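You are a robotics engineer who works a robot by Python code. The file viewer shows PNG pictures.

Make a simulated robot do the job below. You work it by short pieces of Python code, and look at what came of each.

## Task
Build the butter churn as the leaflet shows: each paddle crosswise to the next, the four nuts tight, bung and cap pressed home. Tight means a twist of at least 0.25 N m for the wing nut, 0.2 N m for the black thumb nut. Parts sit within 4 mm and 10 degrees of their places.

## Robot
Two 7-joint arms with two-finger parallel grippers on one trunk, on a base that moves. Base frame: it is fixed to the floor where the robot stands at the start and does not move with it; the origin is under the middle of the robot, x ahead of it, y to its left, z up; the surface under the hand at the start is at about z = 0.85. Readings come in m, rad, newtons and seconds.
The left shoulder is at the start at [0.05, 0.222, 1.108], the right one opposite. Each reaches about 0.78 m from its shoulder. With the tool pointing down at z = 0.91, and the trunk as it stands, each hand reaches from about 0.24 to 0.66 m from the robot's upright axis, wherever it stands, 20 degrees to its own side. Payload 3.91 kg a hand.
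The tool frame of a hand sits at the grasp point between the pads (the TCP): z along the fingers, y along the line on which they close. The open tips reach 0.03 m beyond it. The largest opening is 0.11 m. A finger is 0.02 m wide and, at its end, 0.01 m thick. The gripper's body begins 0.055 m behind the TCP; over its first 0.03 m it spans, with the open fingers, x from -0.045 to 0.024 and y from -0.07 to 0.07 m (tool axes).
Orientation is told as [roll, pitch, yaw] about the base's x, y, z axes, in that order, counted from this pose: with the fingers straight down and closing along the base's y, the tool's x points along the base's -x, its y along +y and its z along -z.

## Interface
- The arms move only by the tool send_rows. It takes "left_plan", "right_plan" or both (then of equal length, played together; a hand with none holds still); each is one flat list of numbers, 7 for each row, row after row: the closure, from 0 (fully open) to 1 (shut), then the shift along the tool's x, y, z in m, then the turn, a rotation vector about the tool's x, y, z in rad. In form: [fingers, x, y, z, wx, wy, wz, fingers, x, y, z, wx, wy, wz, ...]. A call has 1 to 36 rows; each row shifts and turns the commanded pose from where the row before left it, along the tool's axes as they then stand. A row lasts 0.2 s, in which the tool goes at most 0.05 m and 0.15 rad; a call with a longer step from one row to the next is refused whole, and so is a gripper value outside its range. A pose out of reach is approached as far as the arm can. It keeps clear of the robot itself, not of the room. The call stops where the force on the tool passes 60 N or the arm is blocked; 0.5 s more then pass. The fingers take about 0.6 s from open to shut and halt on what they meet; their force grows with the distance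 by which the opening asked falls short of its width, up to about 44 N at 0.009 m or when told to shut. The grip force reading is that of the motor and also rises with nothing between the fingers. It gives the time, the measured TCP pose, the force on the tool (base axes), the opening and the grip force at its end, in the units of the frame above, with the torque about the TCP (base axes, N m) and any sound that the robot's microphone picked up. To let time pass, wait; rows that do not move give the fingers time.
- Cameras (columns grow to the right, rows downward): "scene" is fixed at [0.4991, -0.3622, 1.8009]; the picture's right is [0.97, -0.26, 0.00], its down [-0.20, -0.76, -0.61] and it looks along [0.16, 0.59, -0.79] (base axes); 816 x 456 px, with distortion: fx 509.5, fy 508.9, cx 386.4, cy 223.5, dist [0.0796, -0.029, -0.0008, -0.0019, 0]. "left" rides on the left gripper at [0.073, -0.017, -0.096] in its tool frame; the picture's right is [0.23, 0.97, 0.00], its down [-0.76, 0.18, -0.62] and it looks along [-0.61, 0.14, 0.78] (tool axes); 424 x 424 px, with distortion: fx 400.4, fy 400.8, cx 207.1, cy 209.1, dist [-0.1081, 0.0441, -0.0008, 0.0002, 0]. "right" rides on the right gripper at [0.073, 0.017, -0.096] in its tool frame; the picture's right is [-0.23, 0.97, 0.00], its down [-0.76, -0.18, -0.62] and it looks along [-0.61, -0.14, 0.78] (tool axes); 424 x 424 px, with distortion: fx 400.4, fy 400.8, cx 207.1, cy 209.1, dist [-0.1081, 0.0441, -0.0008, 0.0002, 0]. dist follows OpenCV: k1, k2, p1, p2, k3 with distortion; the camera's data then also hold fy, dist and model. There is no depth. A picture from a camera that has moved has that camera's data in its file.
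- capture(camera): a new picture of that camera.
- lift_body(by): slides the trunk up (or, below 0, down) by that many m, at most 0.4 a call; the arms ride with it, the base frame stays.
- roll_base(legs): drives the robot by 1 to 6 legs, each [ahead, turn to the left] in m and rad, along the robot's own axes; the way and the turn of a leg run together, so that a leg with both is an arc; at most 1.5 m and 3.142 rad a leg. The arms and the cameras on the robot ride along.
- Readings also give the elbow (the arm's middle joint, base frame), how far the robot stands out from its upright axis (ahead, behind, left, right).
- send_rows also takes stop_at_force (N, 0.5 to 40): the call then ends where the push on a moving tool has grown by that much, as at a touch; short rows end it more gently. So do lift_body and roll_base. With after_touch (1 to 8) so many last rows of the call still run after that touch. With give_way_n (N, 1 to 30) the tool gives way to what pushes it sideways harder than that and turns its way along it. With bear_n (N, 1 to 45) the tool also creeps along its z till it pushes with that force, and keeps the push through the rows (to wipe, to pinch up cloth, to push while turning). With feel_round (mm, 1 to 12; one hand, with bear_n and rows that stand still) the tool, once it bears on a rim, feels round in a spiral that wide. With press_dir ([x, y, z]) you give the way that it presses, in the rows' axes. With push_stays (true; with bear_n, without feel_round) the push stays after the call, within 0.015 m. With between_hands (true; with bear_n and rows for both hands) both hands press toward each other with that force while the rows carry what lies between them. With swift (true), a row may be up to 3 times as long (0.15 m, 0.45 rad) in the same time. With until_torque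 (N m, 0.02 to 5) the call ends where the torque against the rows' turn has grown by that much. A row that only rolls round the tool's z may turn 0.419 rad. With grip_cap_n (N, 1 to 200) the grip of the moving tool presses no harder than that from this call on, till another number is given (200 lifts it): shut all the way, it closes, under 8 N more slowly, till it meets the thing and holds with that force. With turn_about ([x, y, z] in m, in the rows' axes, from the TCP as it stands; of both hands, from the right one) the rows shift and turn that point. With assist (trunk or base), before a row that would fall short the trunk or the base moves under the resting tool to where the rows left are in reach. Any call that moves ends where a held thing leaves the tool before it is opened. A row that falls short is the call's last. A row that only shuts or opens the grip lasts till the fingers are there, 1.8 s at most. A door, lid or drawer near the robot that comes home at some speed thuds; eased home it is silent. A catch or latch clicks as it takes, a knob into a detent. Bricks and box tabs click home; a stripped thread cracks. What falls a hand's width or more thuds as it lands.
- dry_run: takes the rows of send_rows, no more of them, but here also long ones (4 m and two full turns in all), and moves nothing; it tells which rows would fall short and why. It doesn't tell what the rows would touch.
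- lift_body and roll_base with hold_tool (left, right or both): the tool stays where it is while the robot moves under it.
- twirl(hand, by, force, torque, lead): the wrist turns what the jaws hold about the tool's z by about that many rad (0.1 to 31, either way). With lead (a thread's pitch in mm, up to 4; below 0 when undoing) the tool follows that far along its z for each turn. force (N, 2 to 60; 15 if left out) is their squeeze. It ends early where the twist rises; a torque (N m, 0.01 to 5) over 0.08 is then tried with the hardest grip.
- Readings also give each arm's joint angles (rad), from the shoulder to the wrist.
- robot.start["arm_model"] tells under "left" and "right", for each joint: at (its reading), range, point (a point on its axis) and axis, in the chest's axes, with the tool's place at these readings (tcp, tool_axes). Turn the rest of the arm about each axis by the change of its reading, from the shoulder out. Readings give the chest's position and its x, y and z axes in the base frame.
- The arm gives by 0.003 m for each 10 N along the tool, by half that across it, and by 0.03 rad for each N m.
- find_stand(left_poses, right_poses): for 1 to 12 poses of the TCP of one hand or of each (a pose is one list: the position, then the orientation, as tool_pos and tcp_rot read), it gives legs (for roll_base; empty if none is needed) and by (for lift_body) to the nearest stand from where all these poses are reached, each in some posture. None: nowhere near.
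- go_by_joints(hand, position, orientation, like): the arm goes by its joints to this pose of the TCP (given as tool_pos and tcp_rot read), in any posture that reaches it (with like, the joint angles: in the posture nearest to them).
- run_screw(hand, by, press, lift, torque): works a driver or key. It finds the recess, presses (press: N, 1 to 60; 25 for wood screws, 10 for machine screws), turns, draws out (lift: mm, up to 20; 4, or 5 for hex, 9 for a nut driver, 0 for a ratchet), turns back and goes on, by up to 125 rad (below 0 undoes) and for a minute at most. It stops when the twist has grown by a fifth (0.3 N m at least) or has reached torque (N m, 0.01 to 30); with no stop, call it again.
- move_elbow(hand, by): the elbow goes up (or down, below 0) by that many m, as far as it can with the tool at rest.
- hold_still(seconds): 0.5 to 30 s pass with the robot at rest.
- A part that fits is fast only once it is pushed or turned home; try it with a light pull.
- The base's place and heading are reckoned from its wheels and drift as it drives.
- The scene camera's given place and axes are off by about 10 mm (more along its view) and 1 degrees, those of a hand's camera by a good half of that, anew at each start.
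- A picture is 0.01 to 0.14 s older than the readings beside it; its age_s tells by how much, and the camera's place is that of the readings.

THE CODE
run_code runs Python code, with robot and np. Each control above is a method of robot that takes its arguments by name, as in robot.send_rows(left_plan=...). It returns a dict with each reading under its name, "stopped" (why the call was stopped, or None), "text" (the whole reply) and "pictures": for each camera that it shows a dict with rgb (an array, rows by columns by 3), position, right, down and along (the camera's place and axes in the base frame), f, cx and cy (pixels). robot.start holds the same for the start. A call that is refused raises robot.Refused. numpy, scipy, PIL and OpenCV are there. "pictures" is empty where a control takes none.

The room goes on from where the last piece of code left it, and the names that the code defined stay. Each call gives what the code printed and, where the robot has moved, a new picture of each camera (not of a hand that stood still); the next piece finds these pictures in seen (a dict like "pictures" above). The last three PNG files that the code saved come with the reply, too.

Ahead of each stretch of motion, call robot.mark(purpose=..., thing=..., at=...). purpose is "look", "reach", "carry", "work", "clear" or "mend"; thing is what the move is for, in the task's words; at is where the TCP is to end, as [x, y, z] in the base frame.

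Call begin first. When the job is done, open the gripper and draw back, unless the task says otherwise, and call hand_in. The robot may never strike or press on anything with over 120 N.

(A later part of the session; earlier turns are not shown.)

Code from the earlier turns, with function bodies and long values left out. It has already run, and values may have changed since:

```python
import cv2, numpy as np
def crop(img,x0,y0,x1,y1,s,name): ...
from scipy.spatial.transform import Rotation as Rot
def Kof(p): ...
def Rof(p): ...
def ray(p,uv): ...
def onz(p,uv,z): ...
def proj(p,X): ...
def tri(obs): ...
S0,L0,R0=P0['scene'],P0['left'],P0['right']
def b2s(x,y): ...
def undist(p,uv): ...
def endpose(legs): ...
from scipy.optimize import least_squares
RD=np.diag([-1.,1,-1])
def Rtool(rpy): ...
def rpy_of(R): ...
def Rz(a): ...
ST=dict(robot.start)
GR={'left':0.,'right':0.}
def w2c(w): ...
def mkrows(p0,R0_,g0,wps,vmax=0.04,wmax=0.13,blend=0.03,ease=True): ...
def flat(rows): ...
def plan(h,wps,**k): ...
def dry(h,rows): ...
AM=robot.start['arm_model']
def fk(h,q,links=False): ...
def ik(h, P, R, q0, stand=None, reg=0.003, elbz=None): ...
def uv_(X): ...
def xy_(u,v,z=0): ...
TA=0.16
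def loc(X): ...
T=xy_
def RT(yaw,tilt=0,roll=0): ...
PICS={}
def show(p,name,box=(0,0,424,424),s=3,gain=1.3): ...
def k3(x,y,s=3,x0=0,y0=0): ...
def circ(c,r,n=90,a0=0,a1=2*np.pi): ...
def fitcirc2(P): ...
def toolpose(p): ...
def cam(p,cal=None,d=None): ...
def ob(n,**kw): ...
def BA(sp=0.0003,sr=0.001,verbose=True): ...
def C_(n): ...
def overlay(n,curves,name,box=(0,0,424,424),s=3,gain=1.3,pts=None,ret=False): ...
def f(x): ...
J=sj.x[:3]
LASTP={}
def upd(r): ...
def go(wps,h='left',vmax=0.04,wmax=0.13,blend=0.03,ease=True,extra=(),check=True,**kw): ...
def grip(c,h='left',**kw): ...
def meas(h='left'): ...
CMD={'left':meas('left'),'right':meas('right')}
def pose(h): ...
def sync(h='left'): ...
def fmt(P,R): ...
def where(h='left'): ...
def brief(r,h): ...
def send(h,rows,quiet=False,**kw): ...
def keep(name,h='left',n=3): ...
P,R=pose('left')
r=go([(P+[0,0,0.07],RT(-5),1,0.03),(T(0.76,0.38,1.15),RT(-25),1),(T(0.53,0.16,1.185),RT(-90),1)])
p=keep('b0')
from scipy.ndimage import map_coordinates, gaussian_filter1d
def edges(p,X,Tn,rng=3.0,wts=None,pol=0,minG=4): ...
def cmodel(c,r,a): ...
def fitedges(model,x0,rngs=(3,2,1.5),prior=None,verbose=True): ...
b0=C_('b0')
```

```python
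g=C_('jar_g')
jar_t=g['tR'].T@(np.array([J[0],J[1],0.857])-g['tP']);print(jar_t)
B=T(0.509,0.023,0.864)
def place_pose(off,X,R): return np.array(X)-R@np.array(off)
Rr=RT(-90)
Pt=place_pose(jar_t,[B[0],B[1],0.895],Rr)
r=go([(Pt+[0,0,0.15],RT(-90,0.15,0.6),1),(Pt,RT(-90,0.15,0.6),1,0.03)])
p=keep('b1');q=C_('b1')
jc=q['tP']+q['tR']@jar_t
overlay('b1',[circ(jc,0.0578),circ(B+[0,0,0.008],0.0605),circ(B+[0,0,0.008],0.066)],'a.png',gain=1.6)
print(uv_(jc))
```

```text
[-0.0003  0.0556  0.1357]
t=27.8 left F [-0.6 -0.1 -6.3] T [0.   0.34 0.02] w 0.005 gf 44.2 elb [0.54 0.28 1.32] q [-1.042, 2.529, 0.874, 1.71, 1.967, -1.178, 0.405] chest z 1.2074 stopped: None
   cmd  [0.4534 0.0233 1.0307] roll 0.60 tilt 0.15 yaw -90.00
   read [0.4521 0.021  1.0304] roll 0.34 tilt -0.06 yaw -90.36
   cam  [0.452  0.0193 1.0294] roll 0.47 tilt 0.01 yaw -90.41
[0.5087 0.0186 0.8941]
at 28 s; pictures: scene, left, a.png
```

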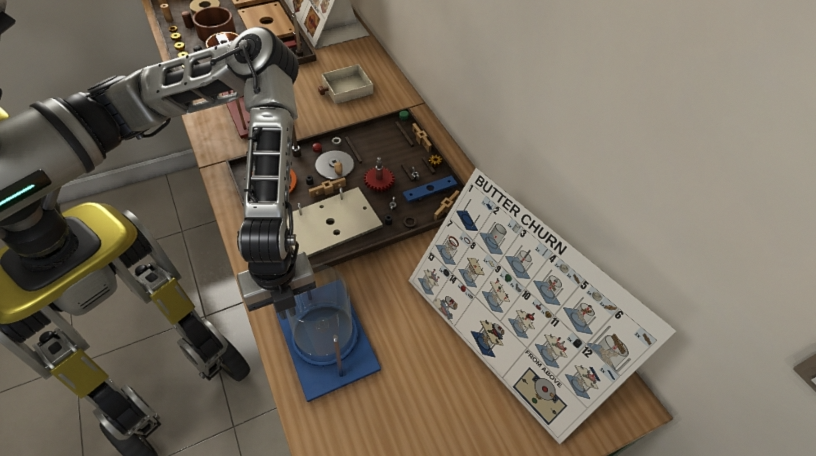

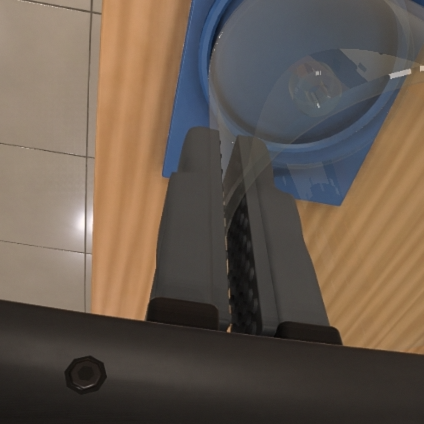

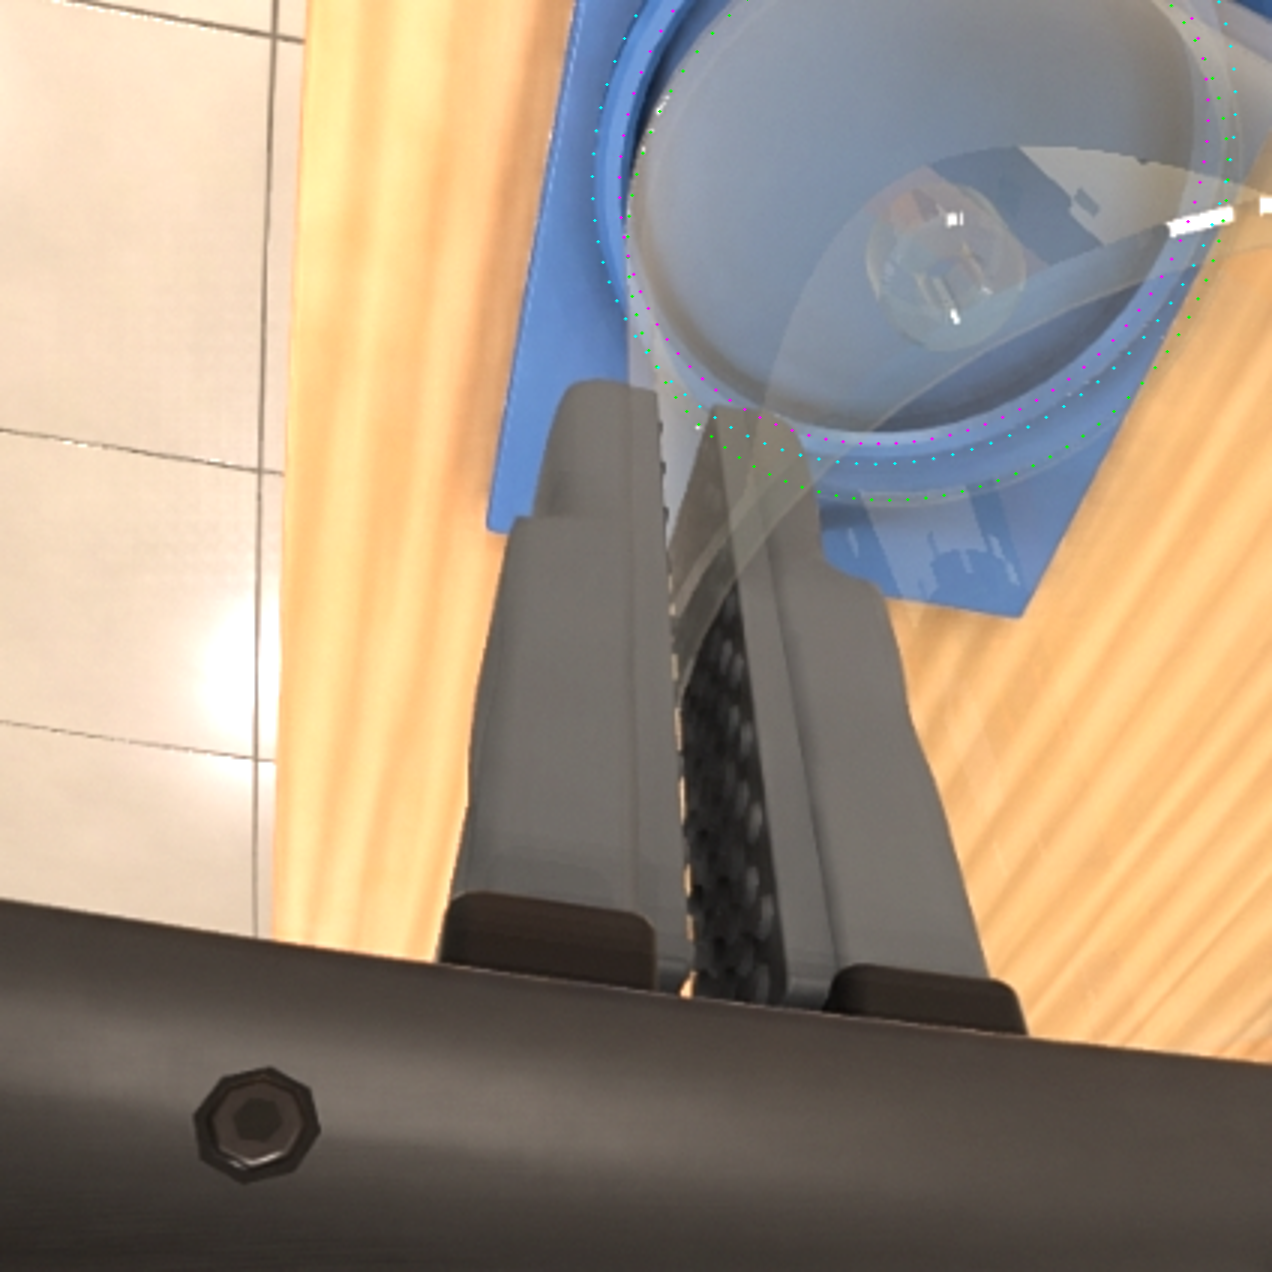

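```python
b1=C_('b1')
for z in [0.86,0.864,0.868]:
    print(z,uv_(onz(b1,k3(486,527),z)),uv_(onz(b1,k3(1022,617),z)),uv_(onz(b0,k3(301,564),z)),uv_(onz(b0,k3(783,113),z)),uv_(onz(C_('s0'),k3(327,187),z)))
a0=np.radians(np.arange(0,360,3))
for z in [0.868,0.872,0.876]:
  def m0(x): 
    X,Tn=cmodel([x[0],x[1],z],x[2],a0);uv=proj(b0,X);k=(uv[:,0]<205)&~((uv[:,0]>172)&(uv[:,1]>120))&~((abs(uv[:,0]-180)<8)&(uv[:,1]<90))
    return X,Tn,k
  k0=m0([B[0],B[1],0.0605])[2]
  x,pt0=fitedges(lambda x:[(b0,*[y[k0] for y in cmodel([x[0],x[1],z],x[2],a0)],dict(wts=[.3,.3,.3],pol=-1,minG=2))],[B[0],B[1],0.0605],rngs=(3,2))
  uv=proj(b1,circ([B[0],B[1],z],0.0605,120));k1=((uv[:,1]<60)&(uv[:,0]<260))|((uv[:,0]>275)&(uv[:,1]>85))
  y,pt1=fitedges(lambda x:[(b1,*[y[k1] for y in cmodel([x[0],x[1],z],x[2],a0)],dict(wts=[.3,.3,.3],pol=-1,minG=2))],[B[0],B[1]+0.002,0.060],rngs=(4,2))
  print(z,uv_([x[0],x[1],z]),x[2],uv_([y[0],y[1],z]),y[2])
overlay('b0',[],'a.png',box=(95,40,275,200),s=6,gain=1.5,pts=pt0)
overlay('b1',[],'b.png',box=(180,0,424,200),s=5,gain=1.5,pts=pt1)
```

```text
0.86 [ 0.4364 -0.0871  0.86  ] [ 0.5851 -0.085   0.86  ] [ 0.4361 -0.0881  0.86  ] [0.5809 0.1327 0.86  ] [0.5811 0.1336 0.86  ]
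0.864 [ 0.4363 -0.0844  0.864 ] [ 0.5827 -0.0823  0.864 ] [ 0.4368 -0.085   0.864 ] [0.5802 0.1336 0.864 ] [0.581  0.1352 0.864 ]
0.868 [ 0.4362 -0.0816  0.868 ] [ 0.5803 -0.0796  0.868 ] [ 0.4375 -0.082   0.868 ] [0.5795 0.1345 0.868 ] [0.581  0.1369 0.868 ]
   fit n=34 med|e|=0.31
   fit n=17 med|e|=0.18
0.868 [0.5003 0.0248 0.868 ] 0.0551484412556902 [0.5087 0.0237 0.868 ] 0.05623518664782826
   fit n=51 med|e|=0.07
   fit n=20 med|e|=0.18
0.872 [0.5088 0.0222 0.872 ] 0.06385981885977599 [0.5106 0.0209 0.872 ] 0.058437532013213785
   fit n=54 med|e|=0.06
   fit n=38 med|e|=0.32
0.876 [0.5089 0.0243 0.876 ] 0.06331071815311766 [0.511  0.0215 0.876 ] 0.059362337388275385
at 28 s; pictures: a.png, b.png
```

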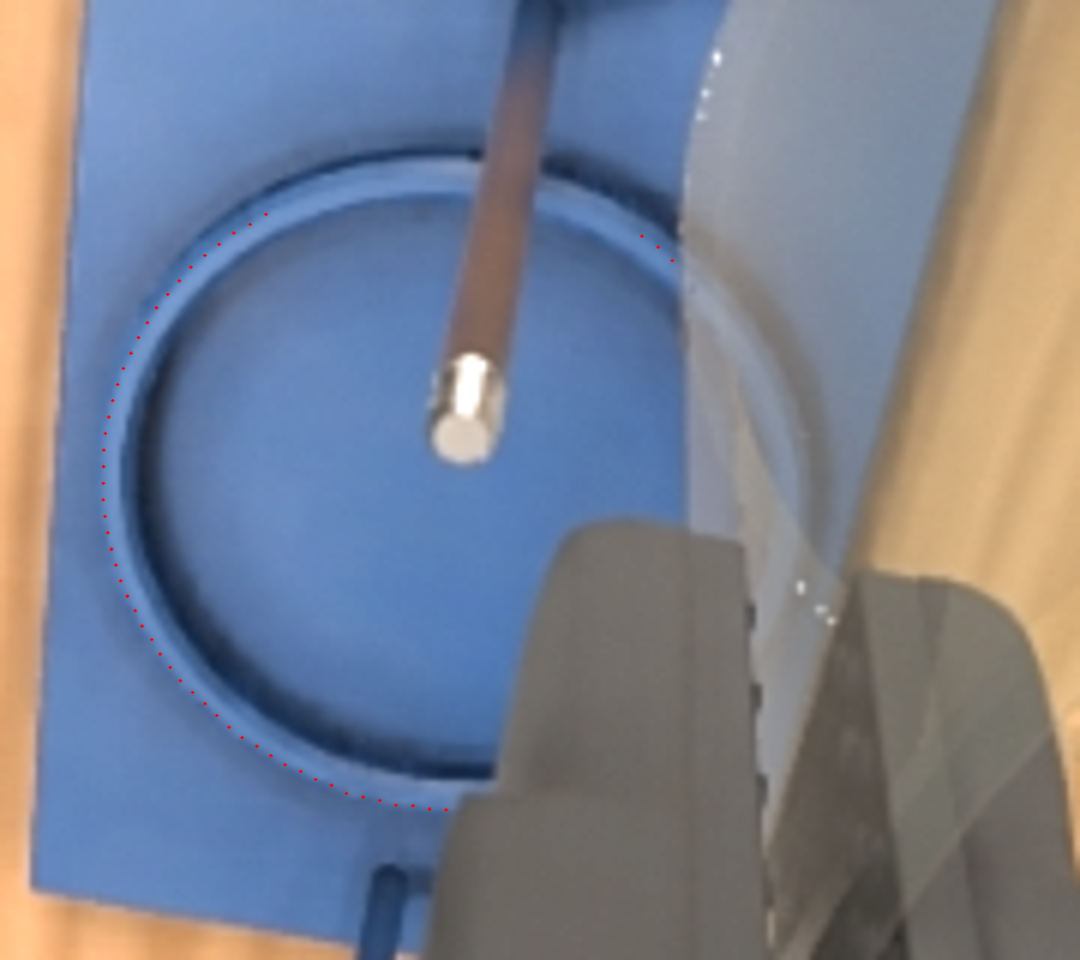

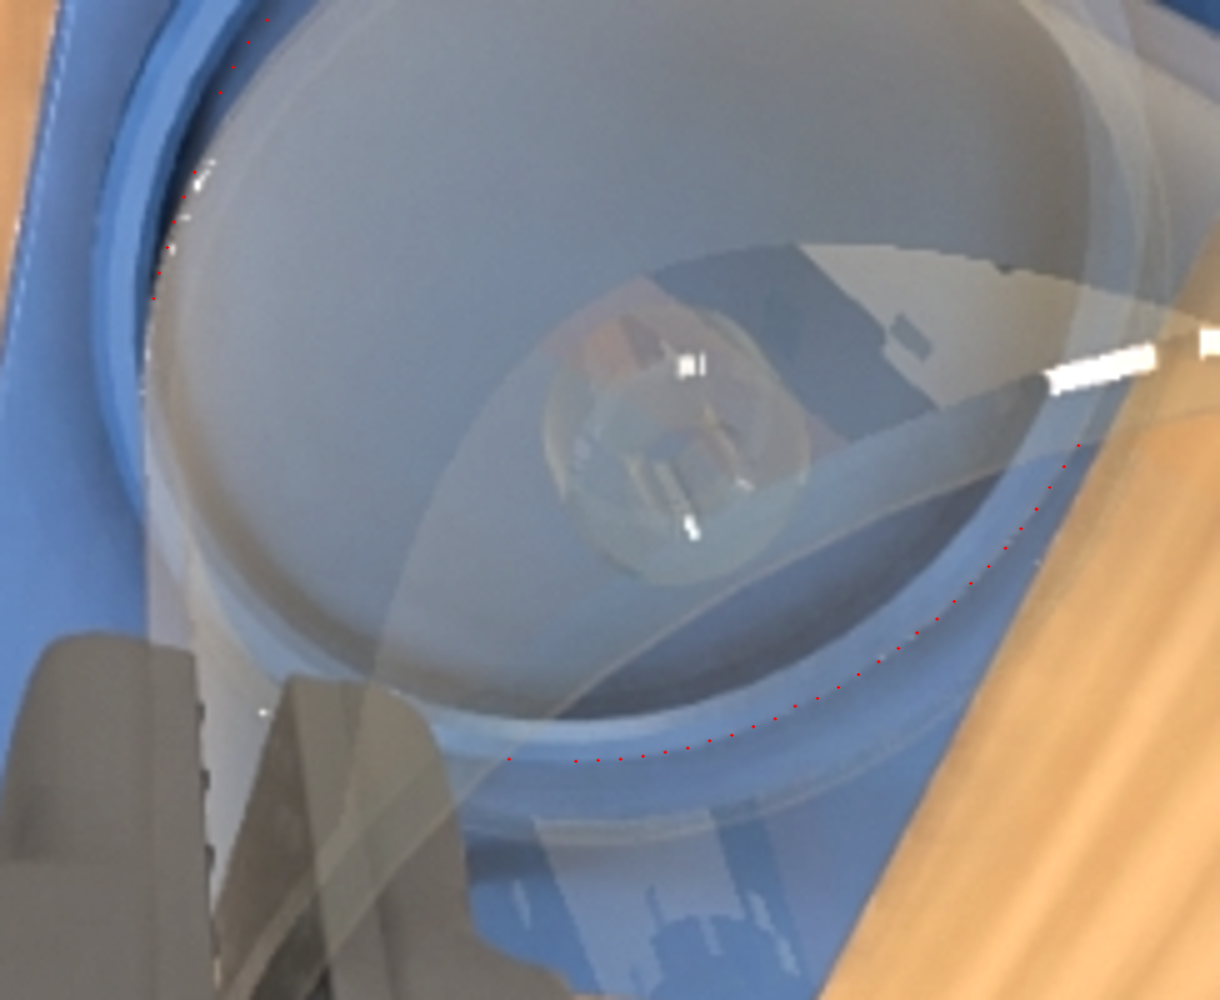

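```python
for z in [0.872,0.876]:
  uv=proj(b1,circ([B[0],B[1],z],0.0637,120));k1=((uv[:,1]<90)&(uv[:,0]<260))|((uv[:,0]>280)&(uv[:,1]>88))
  y,pt1=fitedges(lambda x:[(b1,*[y[k1] for y in cmodel([x[0],x[1],z],x[2],a0)],dict(wts=[.3,.3,.3],pol=-1,minG=1.5))],[B[0],B[1]+0.002,0.0637],rngs=(3,2))
  print(z,uv_([y[0],y[1],z]),y[2])
overlay('b1',[],'b.png',box=(180,0,424,200),s=5,gain=1.5,pts=pt1)
```

```text
fit n=44 med|e|=0.14
0.872 [0.5095 0.0228 0.872 ] 0.06383619010498136
   fit n=44 med|e|=0.13
0.876 [0.5082 0.0239 0.876 ] 0.06279785958687138
at 28 s; pictures: b.png
```

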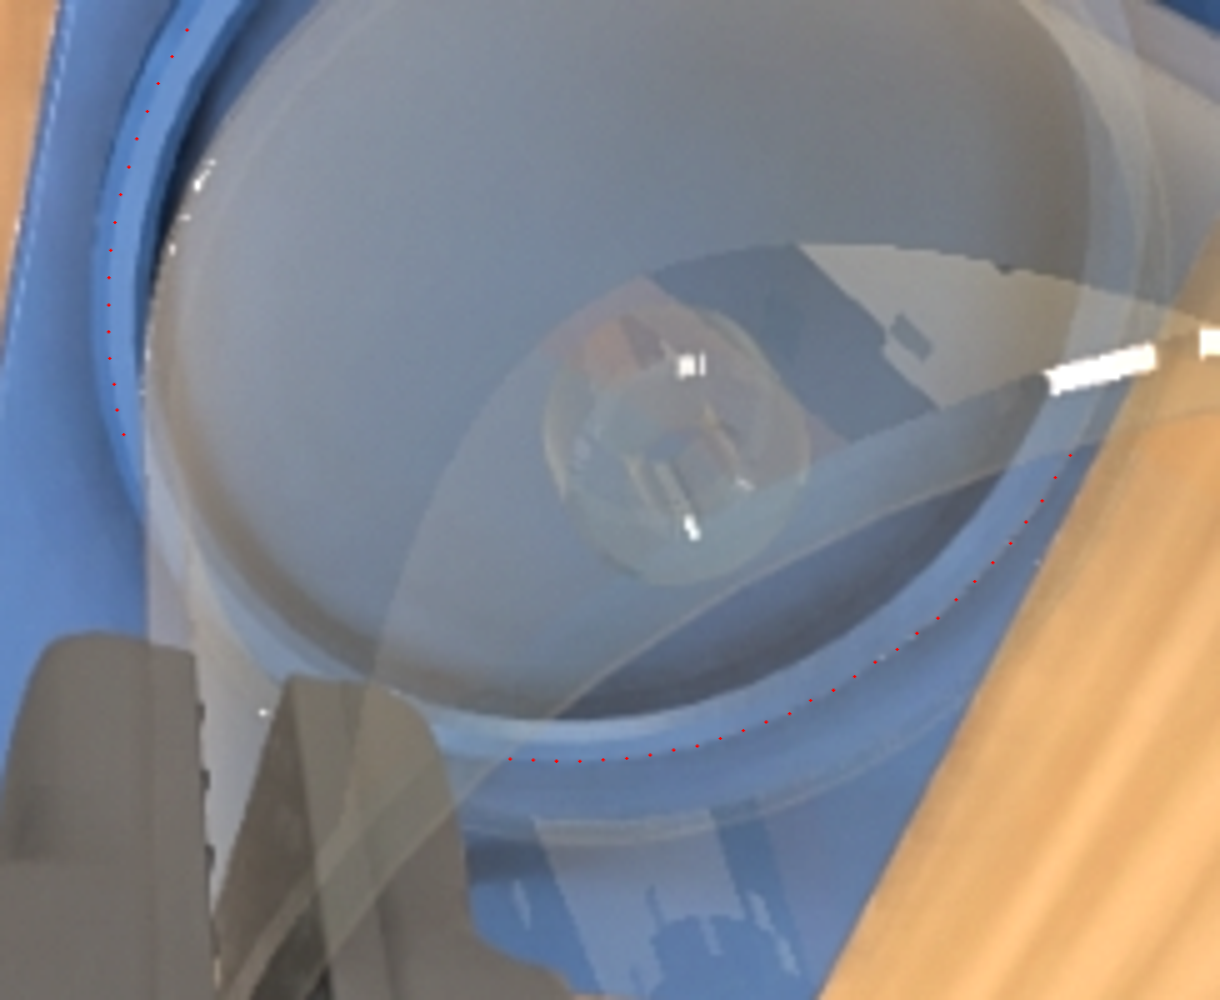

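```python
P,R=pose('left');d=T(0.0008,0.0042,0)
r=go([(P+d+[0,0,-0.012],R,1,0.006),(P+d+[0,0,-0.040],R,1,0.004)],stop_at_force=7,blend=0)
Pm,Rm=meas();print('jar bottom',uv_(Pm+Rm@jar_t))
p=keep('b2');show(p,'a.png',gain=1.5)
```

```text
t=30.1 left F [ 0.   0.9 -2.8] T [ 0.15  0.19 -0.07] w 0.005 gf 43.5 elb [0.54 0.27 1.32] q [-1.072, 2.522, 0.841, 1.738, 1.925, -1.126, 0.426] chest z 1.2073 stopped: stopped in row 9 (left hand): the force on the tool changed by as much as was asked; the commanded pose now lies on the row's line, as far along as the tool got
    stopped in row 9 (left hand): the force on the tool changed by as much as was asked; the commanded pose now lies on the row's line, as far along as the tool got
   cmd  [0.4535 0.0278 1.0061] roll 0.66 tilt 0.01 yaw -90.42
   read [0.4535 0.0285 1.0057] roll 0.63 tilt -0.00 yaw -90.47
   cam  [0.4536 0.027  1.0066] roll 0.69 tilt 0.03 yaw -90.37
jar bottom [0.5107 0.027  0.871 ]
at 30 s; pictures: scene, left, a.png
```

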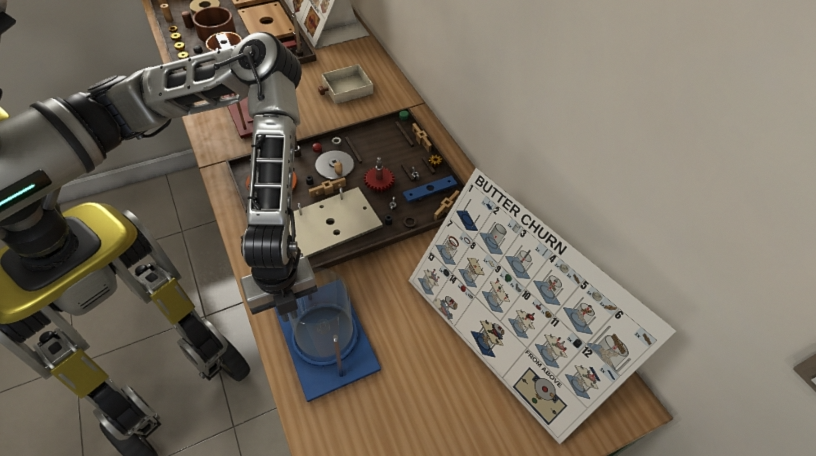

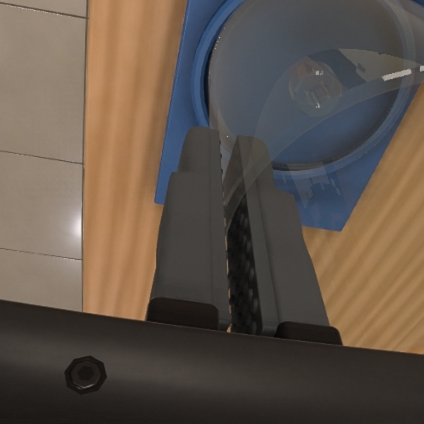

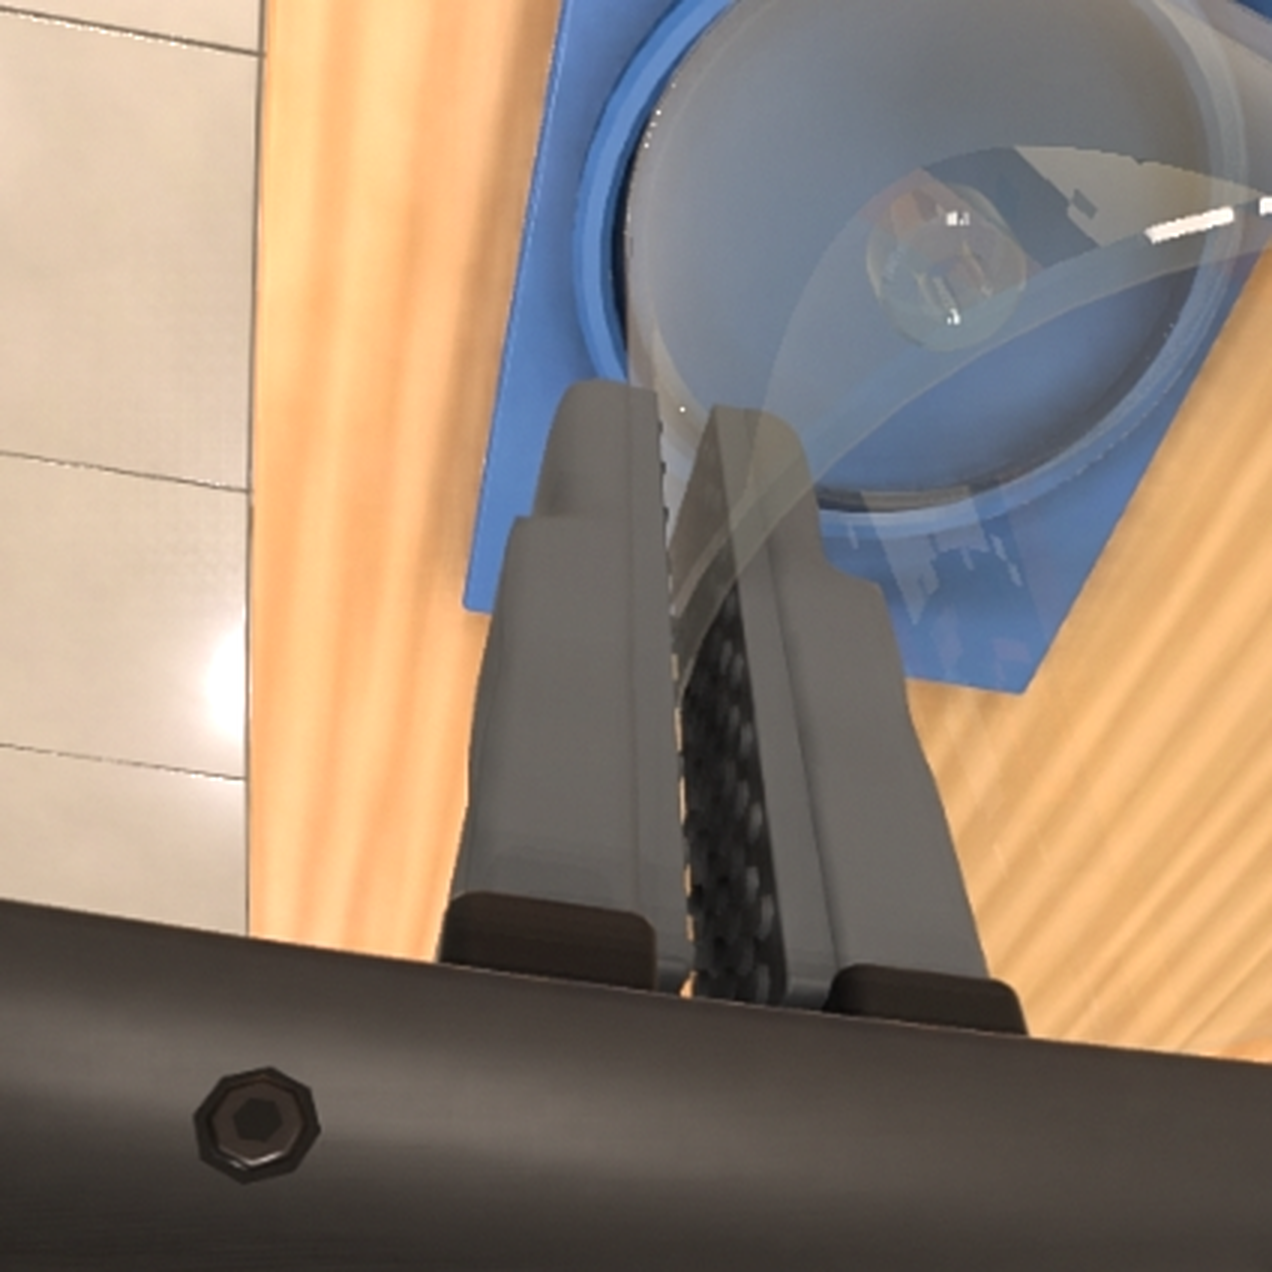

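```python
P,R=pose('left');d=T(-0.0012,-0.0042,0)
r=go([(P+d+[0,0,0.001],R,1,0.002),(P+d+[0,0,-0.016],R,1,0.003)],stop_at_force=8,blend=0)
Pm,Rm=meas();print('jar bottom',uv_(Pm+Rm@jar_t))
p=keep('b3');show(p,'a.png',box=(150,0,424,250),s=4,gain=1.5)
```

```text
t=32.5 left F [ 0.1  0.3 -4.4] T [-0.06  0.24 -0.03] w 0.005 gf 44.1 elb [0.54 0.27 1.31] q [-1.094, 2.538, 0.838, 1.719, 1.918, -1.103, 0.426] chest z 1.2073 stopped: stopped in row 9 (left hand): the force on the tool changed by as much as was asked; the commanded pose now lies on the row's line, as far along as the tool got
    stopped in row 9 (left hand): the force on the tool changed by as much as was asked; the commanded pose now lies on the row's line, as far along as the tool got
   cmd  [0.454  0.0222 0.9973] roll 0.60 tilt 0.07 yaw -90.44
   read [0.4541 0.0231 0.997 ] roll 0.57 tilt 0.06 yaw -90.47
   cam  [0.4539 0.0214 0.9976] roll 0.62 tilt 0.09 yaw -90.40
jar bottom [0.5111 0.0213 0.8621]
at 32 s; pictures: scene, left, a.png
```

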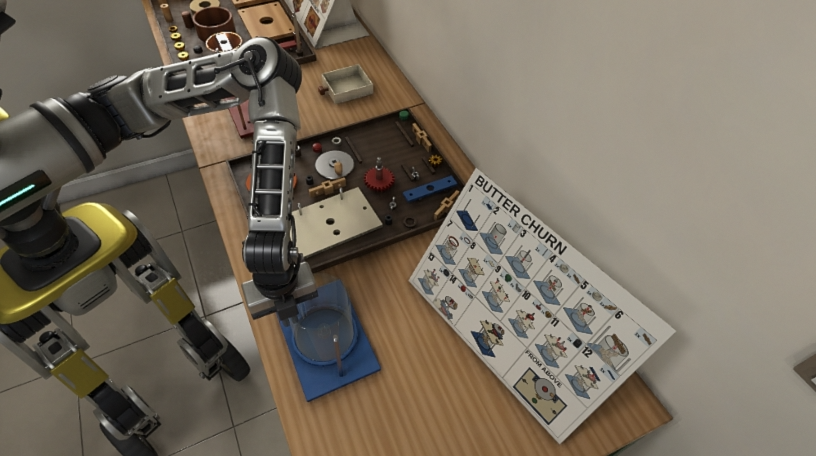

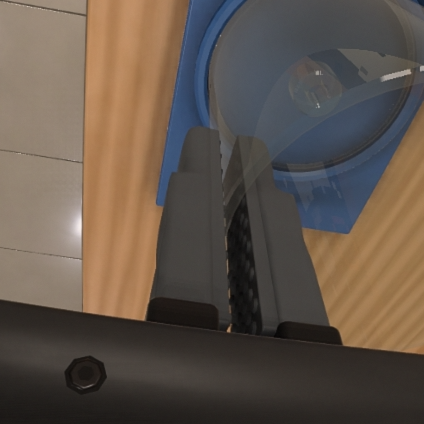

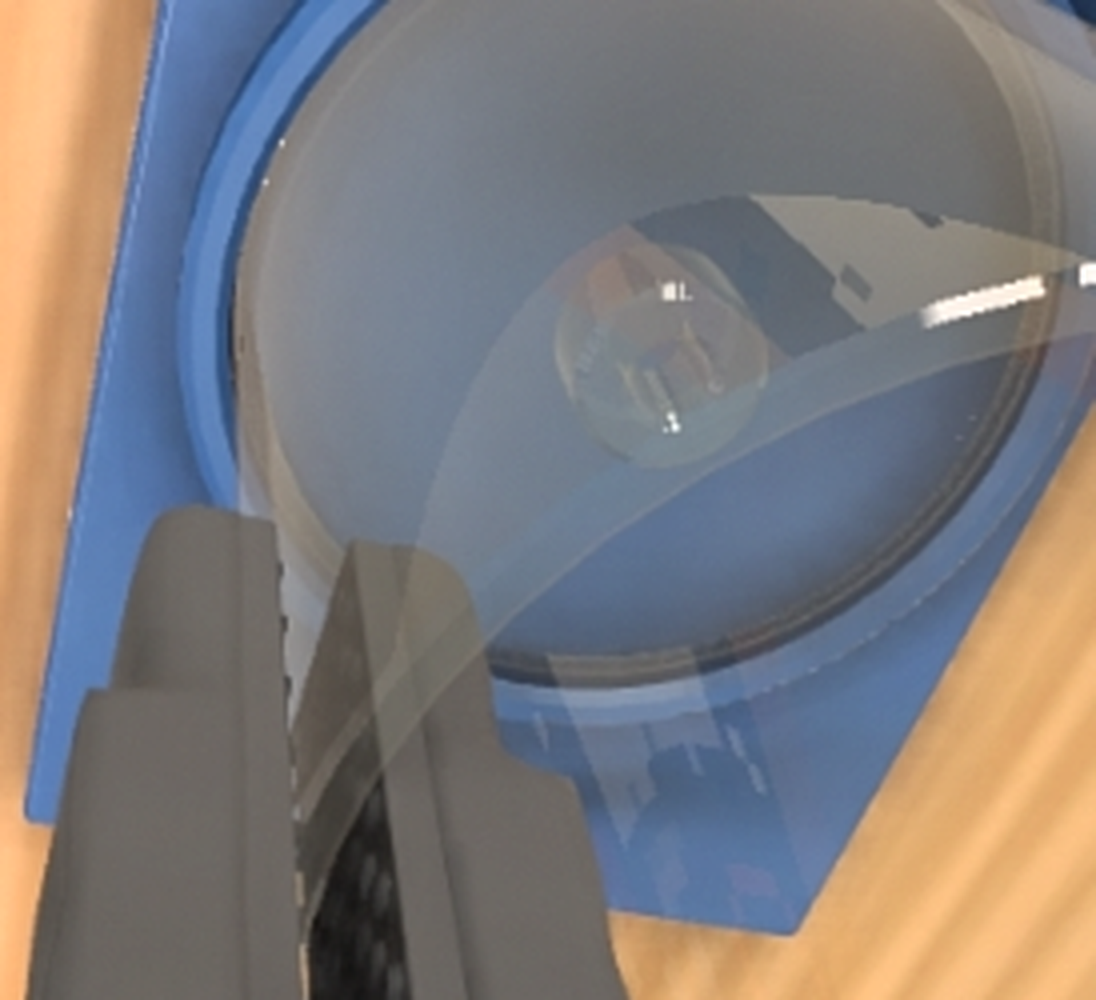

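```python
print('shaft socket',uv_(tri([(C_('s1'),k3(1205,65)),(S0,b2s(404,316))])[0]), uv_(onz(C_('s1'),k3(1205,62),0.885)))
for z in [1.02,1.03,1.04,1.05]: print(z,uv_(onz(S0,b2s(366,98),z)))
for z in [0.87,0.88,0.89]: print(z,uv_(onz(S0,b2s(404,316),z)),uv_(onz(C_('s1'),k3(1205,62),z)),uv_(onz(cam(L0),k3(875,655,2.5),z)))
P,R=pose('left')
wps=[(P+[0,0,-0.001],R,w2c(0.028),0.0005),(P+[0,0,0.09],RT(-90),w2c(0.03)),(T(0.52,0.25,1.13),RT(-45),w2c(0.05)),(T(0.555,0.49,1.12),RT(0),w2c(0.06))]
rows=plan('left',wps);dry('left',rows)
rows=plan('left',wps+[(T(0.61,0.525,1.1),RT(0),0.5),(T(0.61,0.525,1.04),RT(0),0.5)]);dry('left',rows)
```

```text
shaft socket [0.6148 0.538  0.8774] [0.6115 0.5339 0.885 ]
1.02 [0.6177 0.5339 1.02  ]
1.03 [0.6154 0.5215 1.03  ]
1.04 [0.6131 0.5091 1.04  ]
1.05 [0.6107 0.4966 1.05  ]
0.87 [0.6175 0.5459 0.87  ] [0.6138 0.5413 0.87  ] [0.6241 0.5443 0.87  ]
0.88 [0.6156 0.5354 0.88  ] [0.6123 0.5364 0.88  ] [0.6141 0.5384 0.88  ]
0.89 [0.6136 0.5248 0.89  ] [0.6108 0.5315 0.89  ] [0.6041 0.5326 0.89  ]
18 rows; left hand would fall short: row 14, 15, 16, 17, 18 (row 14: joint 1, 6 at its end (1 is at the shoulder); short by 0.034 m and 0.105 rad; another posture of the arm reaches the last pose; with assist the robot looks for a place from which the rows are in reach)
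21 rows; left hand would fall short: row 14, 15, 16, 17 (row 14: joint 1, 6 at its end (1 is at the shoulder); short by 0.04 m and 0.122 rad; another posture of the arm reaches the last pose; with assist the robot looks for a place from which the rows are in reach)
at 32 s; pictures: scene
```

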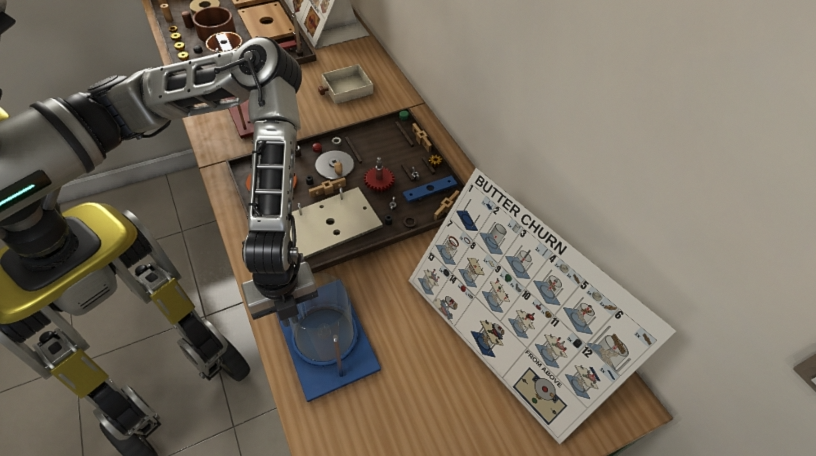

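```python
def tryp(wps,h='left',**k):
    rows=plan(h,wps,**k);d=robot.dry_run(**{h+'_plan':flat(rows[:36])});print(len(rows),d['text'][:230]);return 'every row is in reach' in d['text']
for (u,v,z,yw) in [(0.59,0.50,1.09,0),(0.60,0.50,1.08,30),(0.60,0.48,1.08,60),(0.58,0.53,1.08,0),(0.612,0.536,1.08,0)]:
  wps=[(P+[0,0,-0.001],R,w2c(0.028),0.0005),(P+[0,0,0.08],RT(-90),w2c(0.03)),(T(0.59,0.25,1.09),RT(-45),w2c(0.05)),(T(u,v,z),RT(yw),w2c(0.06))]
  tryp(wps+[(T(0.612,0.536,1.07),RT(yw),0.5),(T(0.612,0.536,1.02),RT(yw),0.5)])
```

```text
21 left hand would fall short: row 16, 17, 18 (row 16: joint 1, 6 at its end (1 is at the shoulder); short by 0.028 m and 0.087 rad; another posture of the arm reaches the last pose; with assist the robot looks for a place from which
24 left hand would fall short: row 19, 20, 21 (row 19: joint 1, 6 at its end (1 is at the shoulder); short by 0.026 m and 0.122 rad; another posture of the arm reaches the last pose; with assist the robot looks for a place from which
29 left hand would fall short: row 23, 25 (row 23: joint 1, 6 at its end (1 is at the shoulder); short by 0.017 m and 0.122 rad; another posture of the arm reaches the last pose; with assist the robot looks for a place from which the
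21 left hand would fall short: row 16, 17, 18 (row 16: joint 1, 6 at its end (1 is at the shoulder); short by 0.03 m and 0.087 rad; another posture of the arm reaches the last pose; with assist the robot looks for a place from which 
21 left hand would fall short: row 16, 17, 18 (row 16: joint 1, 6 at its end (1 is at the shoulder); short by 0.01 m and 0.035 rad; another posture of the arm reaches the last pose; with assist the robot looks for a place from which
at 32 s; pictures: scene
```

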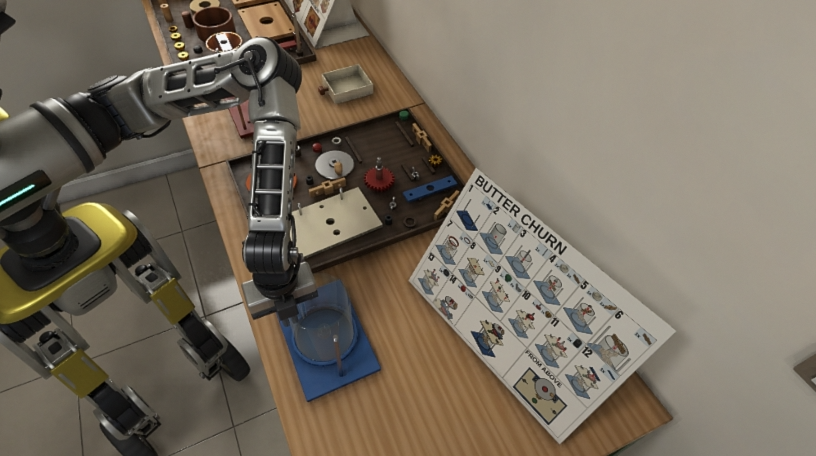

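```python
def ikall(h,P,R,chestz=None,phis=np.radians(np.arange(-120,121,10)),stand=None):
    """analytic-ish: for each elbow swivel, all joint solutions"""
    c=np.array(ST['chest position'],float);Cc=np.array(ST['chest axes']).T
    if stand is not None: c=np.array([stand[0],stand[1],c[2]]);Cc=Rz(stand[2])
    if chestz: c[2]=chestz
    Pc=Cc.T@(P-c);Rc=Cc.T@R
    m=AM[h];p0,R0z,L=fk(h,np.zeros(7),True)
    S=L[1];W=Pc-Rc[:,2]*0.19;l1=np.linalg.norm(L[3]-S);l2=np.linalg.norm(L[5]-L[3])
    d=np.linalg.norm(W-S);out=[]
    if d>l1+l2: return out
    n=(W-S)/d;a=(l1**2-l2**2+d*d)/(2*d);rr=np.sqrt(l1**2-a*a)
    up=np.array([0,0,1.])-n[2]*n;up/=np.linalg.norm(up);lf=np.cross(up,n)
    q4=np.pi-np.arccos((l1**2+l2**2-d*d)/(2*l1*l2))
    for ph in phis:
        E=S+a*n+rr*(np.cos(ph)*up+np.sin(ph)*lf)
        z1=(S-E)/l1;f=(W-E)/l2;x1=f-(f@z1)*z1;x1/=np.linalg.norm(x1);R1_=np.c_[x1,np.cross(z1,x1),z1]
        e=Rot.from_matrix(R1_).as_euler('YXZ')
        R4=R1_@Rot.from_euler('y',-q4).as_matrix()
        w=Rot.from_matrix(R4.T@Rc@R0z.T).as_euler('ZYZ')
        for sb,sh in enumerate([e,np.array([e[0]+np.pi,np.pi-e[1],e[2]+np.pi])]):
            for wb,ww in enumerate([w,np.array([w[0]+np.pi,-w[1],w[2]+np.pi])]):
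                out.append((np.degrees(ph),sb,wb,np.r_[sh,q4,ww],Cc@E+c))
    return out
p0_,R0z,L=fk('left',np.zeros(7),True);print(p0_,R0z,L)
for i in range(7):
    q=np.zeros(7);q[i]=0.1;print(i,Rot.from_matrix(fk('left',q)[1]@R0z.T).as_rotvec())
```

```text
[ 0.0498  0.2222 -0.7757] [[-1.     -0.0002 -0.0002]
 [-0.0002  1.      0.    ]
 [ 0.0002  0.     -1.    ]] [[ 0.05    0.1578  0.    ]
 [ 0.05    0.2222  0.    ]
 [ 0.05    0.2222 -0.0893]
 [ 0.07    0.2222 -0.2976]
 [ 0.0499  0.2221 -0.3898]
 [ 0.0499  0.2221 -0.5857]
 [ 0.0499  0.2221 -0.6407]]
0 [-0.  -0.1  0. ]
1 [ 0.1 -0.  -0. ]
2 [0.  0.  0.1]
3 [ 0.  -0.1  0. ]
4 [0.  0.  0.1]
5 [ 0.  -0.1  0. ]
6 [ 0.  -0.   0.1]
at 32 s; pictures: none, as the robot has not moved
```

```python
from scipy.optimize import brentq
def Ry(a): return Rot.from_euler('y',a).as_matrix()
Ue=np.array([0.02,0,-0.2976]);Fo=np.array([-0.02,0,-0.2881]);RG=np.array(AM['left']['range'])
def wrap(q,lo,hi):
    for k in(0,1,-1):
        if lo<=q+2*np.pi*k<=hi: return q+2*np.pi*k
    return min([q+2*np.pi*k for k in(0,1,-1)],key=lambda x:max(lo-x,x-hi))
def ikall(P,R,chestz=None,phis=np.arange(-130,131,5),stand=None):
    c=np.array(ST['chest position'],float);Cc=np.array(ST['chest axes']).T
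    if stand is not None: c=np.array([stand[0],stand[1],c[2]]);Cc=Rz(stand[2])
    if chestz: c[2]=chestz
    Pc=Cc.T@(P-c);Rc=Cc.T@R;S=np.array([0.05,0.2222,0]);W=Pc-Rc[:,2]*0.19;d=np.linalg.norm(W-S)
    g=lambda q:np.linalg.norm(Ue+Ry(-q)@Fo)-d
    if g(0.137)<0 or g(2.9)>0: return []
    q4=brentq(g,0.137,2.9);w=Ue+Ry(-q4)@Fo;w/=np.linalg.norm(w);e=Ue-(Ue@w)*w;e/=np.linalg.norm(e)
    n=(W-S)/d;up=np.array([0,0,1.])-n[2]*n;up/=np.linalg.norm(up);lf=np.cross(up,n);out=[]
    for ph in phis:
        ee=np.cos(np.radians(ph))*up+np.sin(np.radians(ph))*lf
        R1_=np.c_[n,ee,np.cross(n,ee)]@np.c_[w,e,np.cross(w,e)].T
        a=Rot.from_matrix(R1_).as_euler('YXZ');a[0]*=-1
        b=Rot.from_matrix((R1_@Ry(-q4)).T@Rc@RD.T).as_euler('ZYZ');b[1]*=-1
        for sb,sh in enumerate([a,np.array([a[0]+np.pi,np.pi-a[1],a[2]+np.pi])]):
            for wb,ww in enumerate([b,np.array([b[0]+np.pi,-b[1],b[2]+np.pi])]):
                q=np.r_[sh,q4,ww];q=np.array([wrap(x,*r) for x,r in zip(q,RG)])
                out.append((ph,sb,wb,q,min((q-RG[:,0]).min(),(RG[:,1]-q).min()),Cc@(S+R1_@Ue)+c))
    return out
def summary(n,P,R,**k):
    o=ikall(P,R,**k);s=n.ljust(8)
    for sb in(1,0):
      for wb in(0,):
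        f=[x for x in o if x[1]==sb and x[2]==wb and x[4]>0.02]
        if f:
            b=max(f,key=lambda x:x[4]);s+=' | %s phi %d..%d best %d m=%.2f q=%s ez=%.2f'%('flip' if sb else 'norm',f[0][0],f[-1][0],b[0],b[4],np.round(b[3],1).tolist(),b[5][2])
        else: s+=' | %s none'%('flip' if sb else 'norm')
    print(s)
o=min(ikall(*meas(),phis=np.arange(-130,131,1)),key=lambda x:np.linalg.norm(x[3]-ST['left_joint angles']));print(o,ST['left_joint angles'])
KEY=dict(shaft=(0.612,0.536,1.02,0,0),shaftUp=(0.612,0.536,1.08,0,0),pad1=(0.65,0.39,0.89,0,0),pad2=(0.936,0.458,0.89,0,25),pad3=(0.89,0.227,0.89,0,20),bung=(0.928,0.553,0.89,10,28),pin=(0.928,0.361,0.89,0,25),bridge=(0.87,0.284,0.89,0,10),wn1=(0.864,0.345,0.89,0,0),wsp2=(0.47,0.34,0.89,0,0),tn2=(0.477,0.24,0.89,0,0),tn1=(0.57,0.56,0.89,0,0),ring=(0.526,0.46,0.89,0,0),asm=(0.51,0.023,1.04,-45,0),asmH=(0.51,0.023,1.18,-45,0),rodN=(0.51,0.112,1.04,-45,0),rodF=(0.51,-0.066,1.04,-45,0),asmT=(0.52,0.023,1.04,-45,25))
for cz in [1.207,1.238]:
    print(cz)
    for n,(u,v,z,yaw,tilt) in KEY.items(): summary(n,T(u,v,z),RT(yaw,tilt),chestz=cz)
```

```text
(np.int64(57), 1, 0, array([-1.1011,  2.5378,  0.8454,  1.7118,  1.9165, -1.1097,  0.4239]), np.float64(0.02783031888309484), array([0.4933, 0.3507, 1.31  ])) [-1.094, 2.538, 0.838, 1.719, 1.918, -1.103, 0.426]
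1.207
shaft    | flip phi 40..115 best 100 m=0.06 q=[1.7, 2.5, -1.6, 2.1, 1.5, -1.7, 0.7] ez=1.17 | norm phi -115..115 best -85 m=0.46 q=[1.7, 0.5, 1.6, 2.1, -1.6, -1.5, -1.4] ez=1.23
shaftUp  | flip phi 80..110 best 105 m=0.10 q=[1.7, 2.5, -1.4, 2.0, 1.6, -1.9, 0.7] ez=1.18 | norm phi -110..-15 best -80 m=0.48 q=[1.8, 0.5, 1.4, 2.0, -1.8, -1.5, -1.4] ez=1.28
pad1     | flip phi -20..130 best 45 m=0.61 q=[0.4, 1.9, -1.2, 1.9, 1.7, -0.7, 1.1] ez=1.29 | norm phi -130..130 best -75 m=0.56 q=[1.6, 0.2, 2.0, 1.9, -1.4, -1.2, -1.0] ez=1.20
pad2     | flip none | norm phi -130..130 best -130 m=0.49 q=[0.9, 0.9, 1.5, 0.5, -0.7, -1.1, -0.3] ez=1.10
pad3     | flip none | norm phi -130..130 best -130 m=0.56 q=[1.1, 0.5, 1.2, 0.6, -0.9, -1.2, 0.1] ez=1.10
bung     | flip none | norm phi -130..130 best -130 m=0.51 q=[0.8, 1.0, 1.7, 0.5, -0.7, -1.0, -0.3] ez=1.09
pin      | flip none | norm phi -130..130 best -130 m=0.61 q=[1.0, 0.7, 1.4, 0.6, -0.8, -1.1, -0.2] ez=1.09
bridge   | flip none | norm phi -130..130 best -120 m=0.64 q=[1.1, 0.5, 1.4, 0.7, -1.0, -1.3, -0.1] ez=1.10
wn1      | flip none | norm phi -130..130 best -130 m=0.38 q=[1.1, 0.8, 1.3, 0.4, -0.8, -1.5, -0.1] ez=1.12
wsp2     | flip none | norm none
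tn2      | flip phi 25..65 best 35 m=0.21 q=[-0.8, 2.3, 0.0, 2.3, 1.3, -0.6, 2.4] ez=1.33 | norm phi 70..130 best 75 m=0.21 q=[1.6, 1.4, -2.1, 2.3, 1.2, -1.2, 2.1] ez=1.20
tn1      | flip phi -50..65 best -10 m=0.38 q=[-0.2, 2.2, -1.6, 2.1, -2.2, -0.2, -1.4] ez=1.36 | norm phi -130..130 best -100 m=0.45 q=[1.2, 0.5, 2.0, 2.1, -1.1, -1.5, -1.5] ez=1.10
ring     | flip phi -35..85 best -20 m=0.17 q=[-0.7, 2.4, -1.0, 2.3, -1.1, -0.3, -2.1] ez=1.35 | norm phi -130..130 best -120 m=0.17 q=[0.9, -0.0, 1.9, 2.3, -0.9, -1.8, -1.2] ez=1.02
asm      | flip phi 50..65 best 60 m=0.11 q=[-1.0, 2.4, 0.9, 1.6, 2.0, -1.2, 1.0] ez=1.32 | norm phi 50..120 best 75 m=0.59 q=[1.9, 0.8, -2.0, 1.6, 1.8, -1.4, 1.1] ez=1.27
asmH     | flip phi 60..85 best 75 m=0.14 q=[-1.0, 2.4, 1.2, 1.4, 2.0, -1.7, 1.0] ez=1.33 | norm phi 45..100 best 65 m=0.41 q=[2.3, 0.7, -2.2, 1.4, 2.1, -1.6, 0.9] ez=1.36
rodN     | flip phi 40..75 best 60 m=0.33 q=[-0.8, 2.2, 0.6, 1.9, 1.9, -1.2, 1.1] ez=1.33 | norm phi 60..115 best 80 m=0.55 q=[2.0, 1.1, -2.0, 1.9, 1.7, -1.5, 1.1] ez=1.26
rodF     | flip none | norm phi -40..130 best 70 m=0.58 q=[1.8, 0.5, -2.0, 1.1, 1.9, -1.4, 0.9] ez=1.27
asmT     | flip phi 45..70 best 60 m=0.21 q=[-0.9, 2.4, 0.8, 1.9, 1.4, -1.1, 1.5] ez=1.32 | norm phi 50..130 best 80 m=0.58 q=[1.8, 0.9, -1.9, 1.9, 1.2, -1.3, 1.4] ez=1.25
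1.238
shaft    | flip phi -35..110 best 40 m=0.10 q=[0.7, 2.5, -1.6, 2.0, 2.0, -0.8, 0.5] ez=1.41 | norm phi -120..120 best -90 m=0.46 q=[1.5, 0.5, 1.7, 2.0, -1.5, -1.5, -1.4] ez=1.22
shaftUp  | flip phi 75..110 best 110 m=0.09 q=[1.9, 2.5, -1.5, 2.0, 1.5, -1.9, 0.7] ez=1.17 | norm phi -110..-15 best -80 m=0.47 q=[1.8, 0.5, 1.5, 2.0, -1.7, -1.5, -1.4] ez=1.30
pad1     | flip phi -25..130 best 40 m=0.66 q=[0.2, 1.9, -1.1, 1.9, 1.7, -0.6, 1.1] ez=1.31 | norm phi -130..130 best -85 m=0.54 q=[1.4, 0.1, 2.0, 1.9, -1.3, -1.3, -1.0] ez=1.17
pad2     | flip none | norm phi -130..130 best -130 m=0.27 q=[0.8, 0.9, 1.5, 0.3, -0.7, -0.9, -0.3] ez=1.13
pad3     | flip none | norm phi -130..130 best -130 m=0.41 q=[1.1, 0.5, 1.2, 0.4, -0.9, -1.1, 0.2] ez=1.12
bung     | flip none | norm phi -130..130 best -130 m=0.31 q=[0.7, 1.0, 1.7, 0.3, -0.7, -0.9, -0.2] ez=1.13
pin      | flip none | norm phi -130..130 best -130 m=0.47 q=[0.9, 0.7, 1.4, 0.5, -0.8, -1.0, -0.1] ez=1.12
bridge   | flip none | norm phi -130..130 best -130 m=0.53 q=[1.0, 0.6, 1.3, 0.6, -0.8, -1.3, 0.0] ez=1.12
wn1      | flip none | norm none
wsp2     | flip phi 0..70 best 20 m=0.08 q=[-0.8, 2.2, -0.4, 2.4, 0.6, -0.5, 2.8] ez=1.34 | norm phi -75..130 best -70 m=0.08 q=[1.6, -0.3, 2.3, 2.4, -0.9, -1.1, -1.2] ez=1.22
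tn2      | flip phi 20..55 best 30 m=0.17 q=[-1.0, 2.4, 0.0, 2.2, 1.1, -0.5, 2.5] ez=1.34 | norm phi 65..130 best 70 m=0.27 q=[1.6, 1.3, -2.3, 2.2, 1.1, -1.1, 2.1] ez=1.23
tn1      | flip phi -45..70 best -10 m=0.49 q=[-0.2, 2.1, -1.5, 2.0, -2.0, -0.2, -1.6] ez=1.36 | norm phi -130..130 best -45 m=0.50 q=[2.0, 0.9, 2.0, 2.0, -1.5, -0.7, -1.8] ez=1.30
ring     | flip phi -35..85 best -20 m=0.23 q=[-0.8, 2.3, -0.9, 2.3, -0.9, -0.4, -2.3] ez=1.35 | norm phi -130..130 best -120 m=0.23 q=[0.9, -0.1, 1.9, 2.3, -0.8, -1.7, -1.2] ez=1.05
asm      | flip phi 50..60 best 55 m=0.08 q=[-1.1, 2.5, 0.8, 1.6, 2.0, -1.1, 1.0] ez=1.35 | norm phi 50..125 best 75 m=0.62 q=[1.8, 0.8, -1.9, 1.6, 1.7, -1.4, 1.1] ez=1.28
asmH     | flip phi 55..80 best 70 m=0.14 q=[-1.0, 2.4, 1.1, 1.5, 2.0, -1.6, 1.0] ez=1.37 | norm phi 45..105 best 70 m=0.45 q=[2.2, 0.7, -2.1, 1.5, 2.0, -1.6, 1.0] ez=1.37
rodN     | flip phi 40..70 best 60 m=0.28 q=[-0.9, 2.2, 0.6, 1.9, 1.9, -1.1, 1.1] ez=1.35 | norm phi 60..115 best 80 m=0.57 q=[1.9, 1.1, -1.9, 1.9, 1.6, -1.4, 1.2] ez=1.27
rodF     | flip none | norm phi -40..130 best 70 m=0.60 q=[1.8, 0.5, -2.0, 1.1, 1.9, -1.4, 0.9] ez=1.28
asmT     | flip phi 45..65 best 55 m=0.15 q=[-1.0, 2.4, 0.7, 1.9, 1.4, -0.9, 1.5] ez=1.36 | norm phi 50..130 best 80 m=0.58 q=[1.7, 0.9, -1.9, 1.9, 1.2, -1.3, 1.4] ez=1.26
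at 32 s; pictures: none, as the robot has not moved
```

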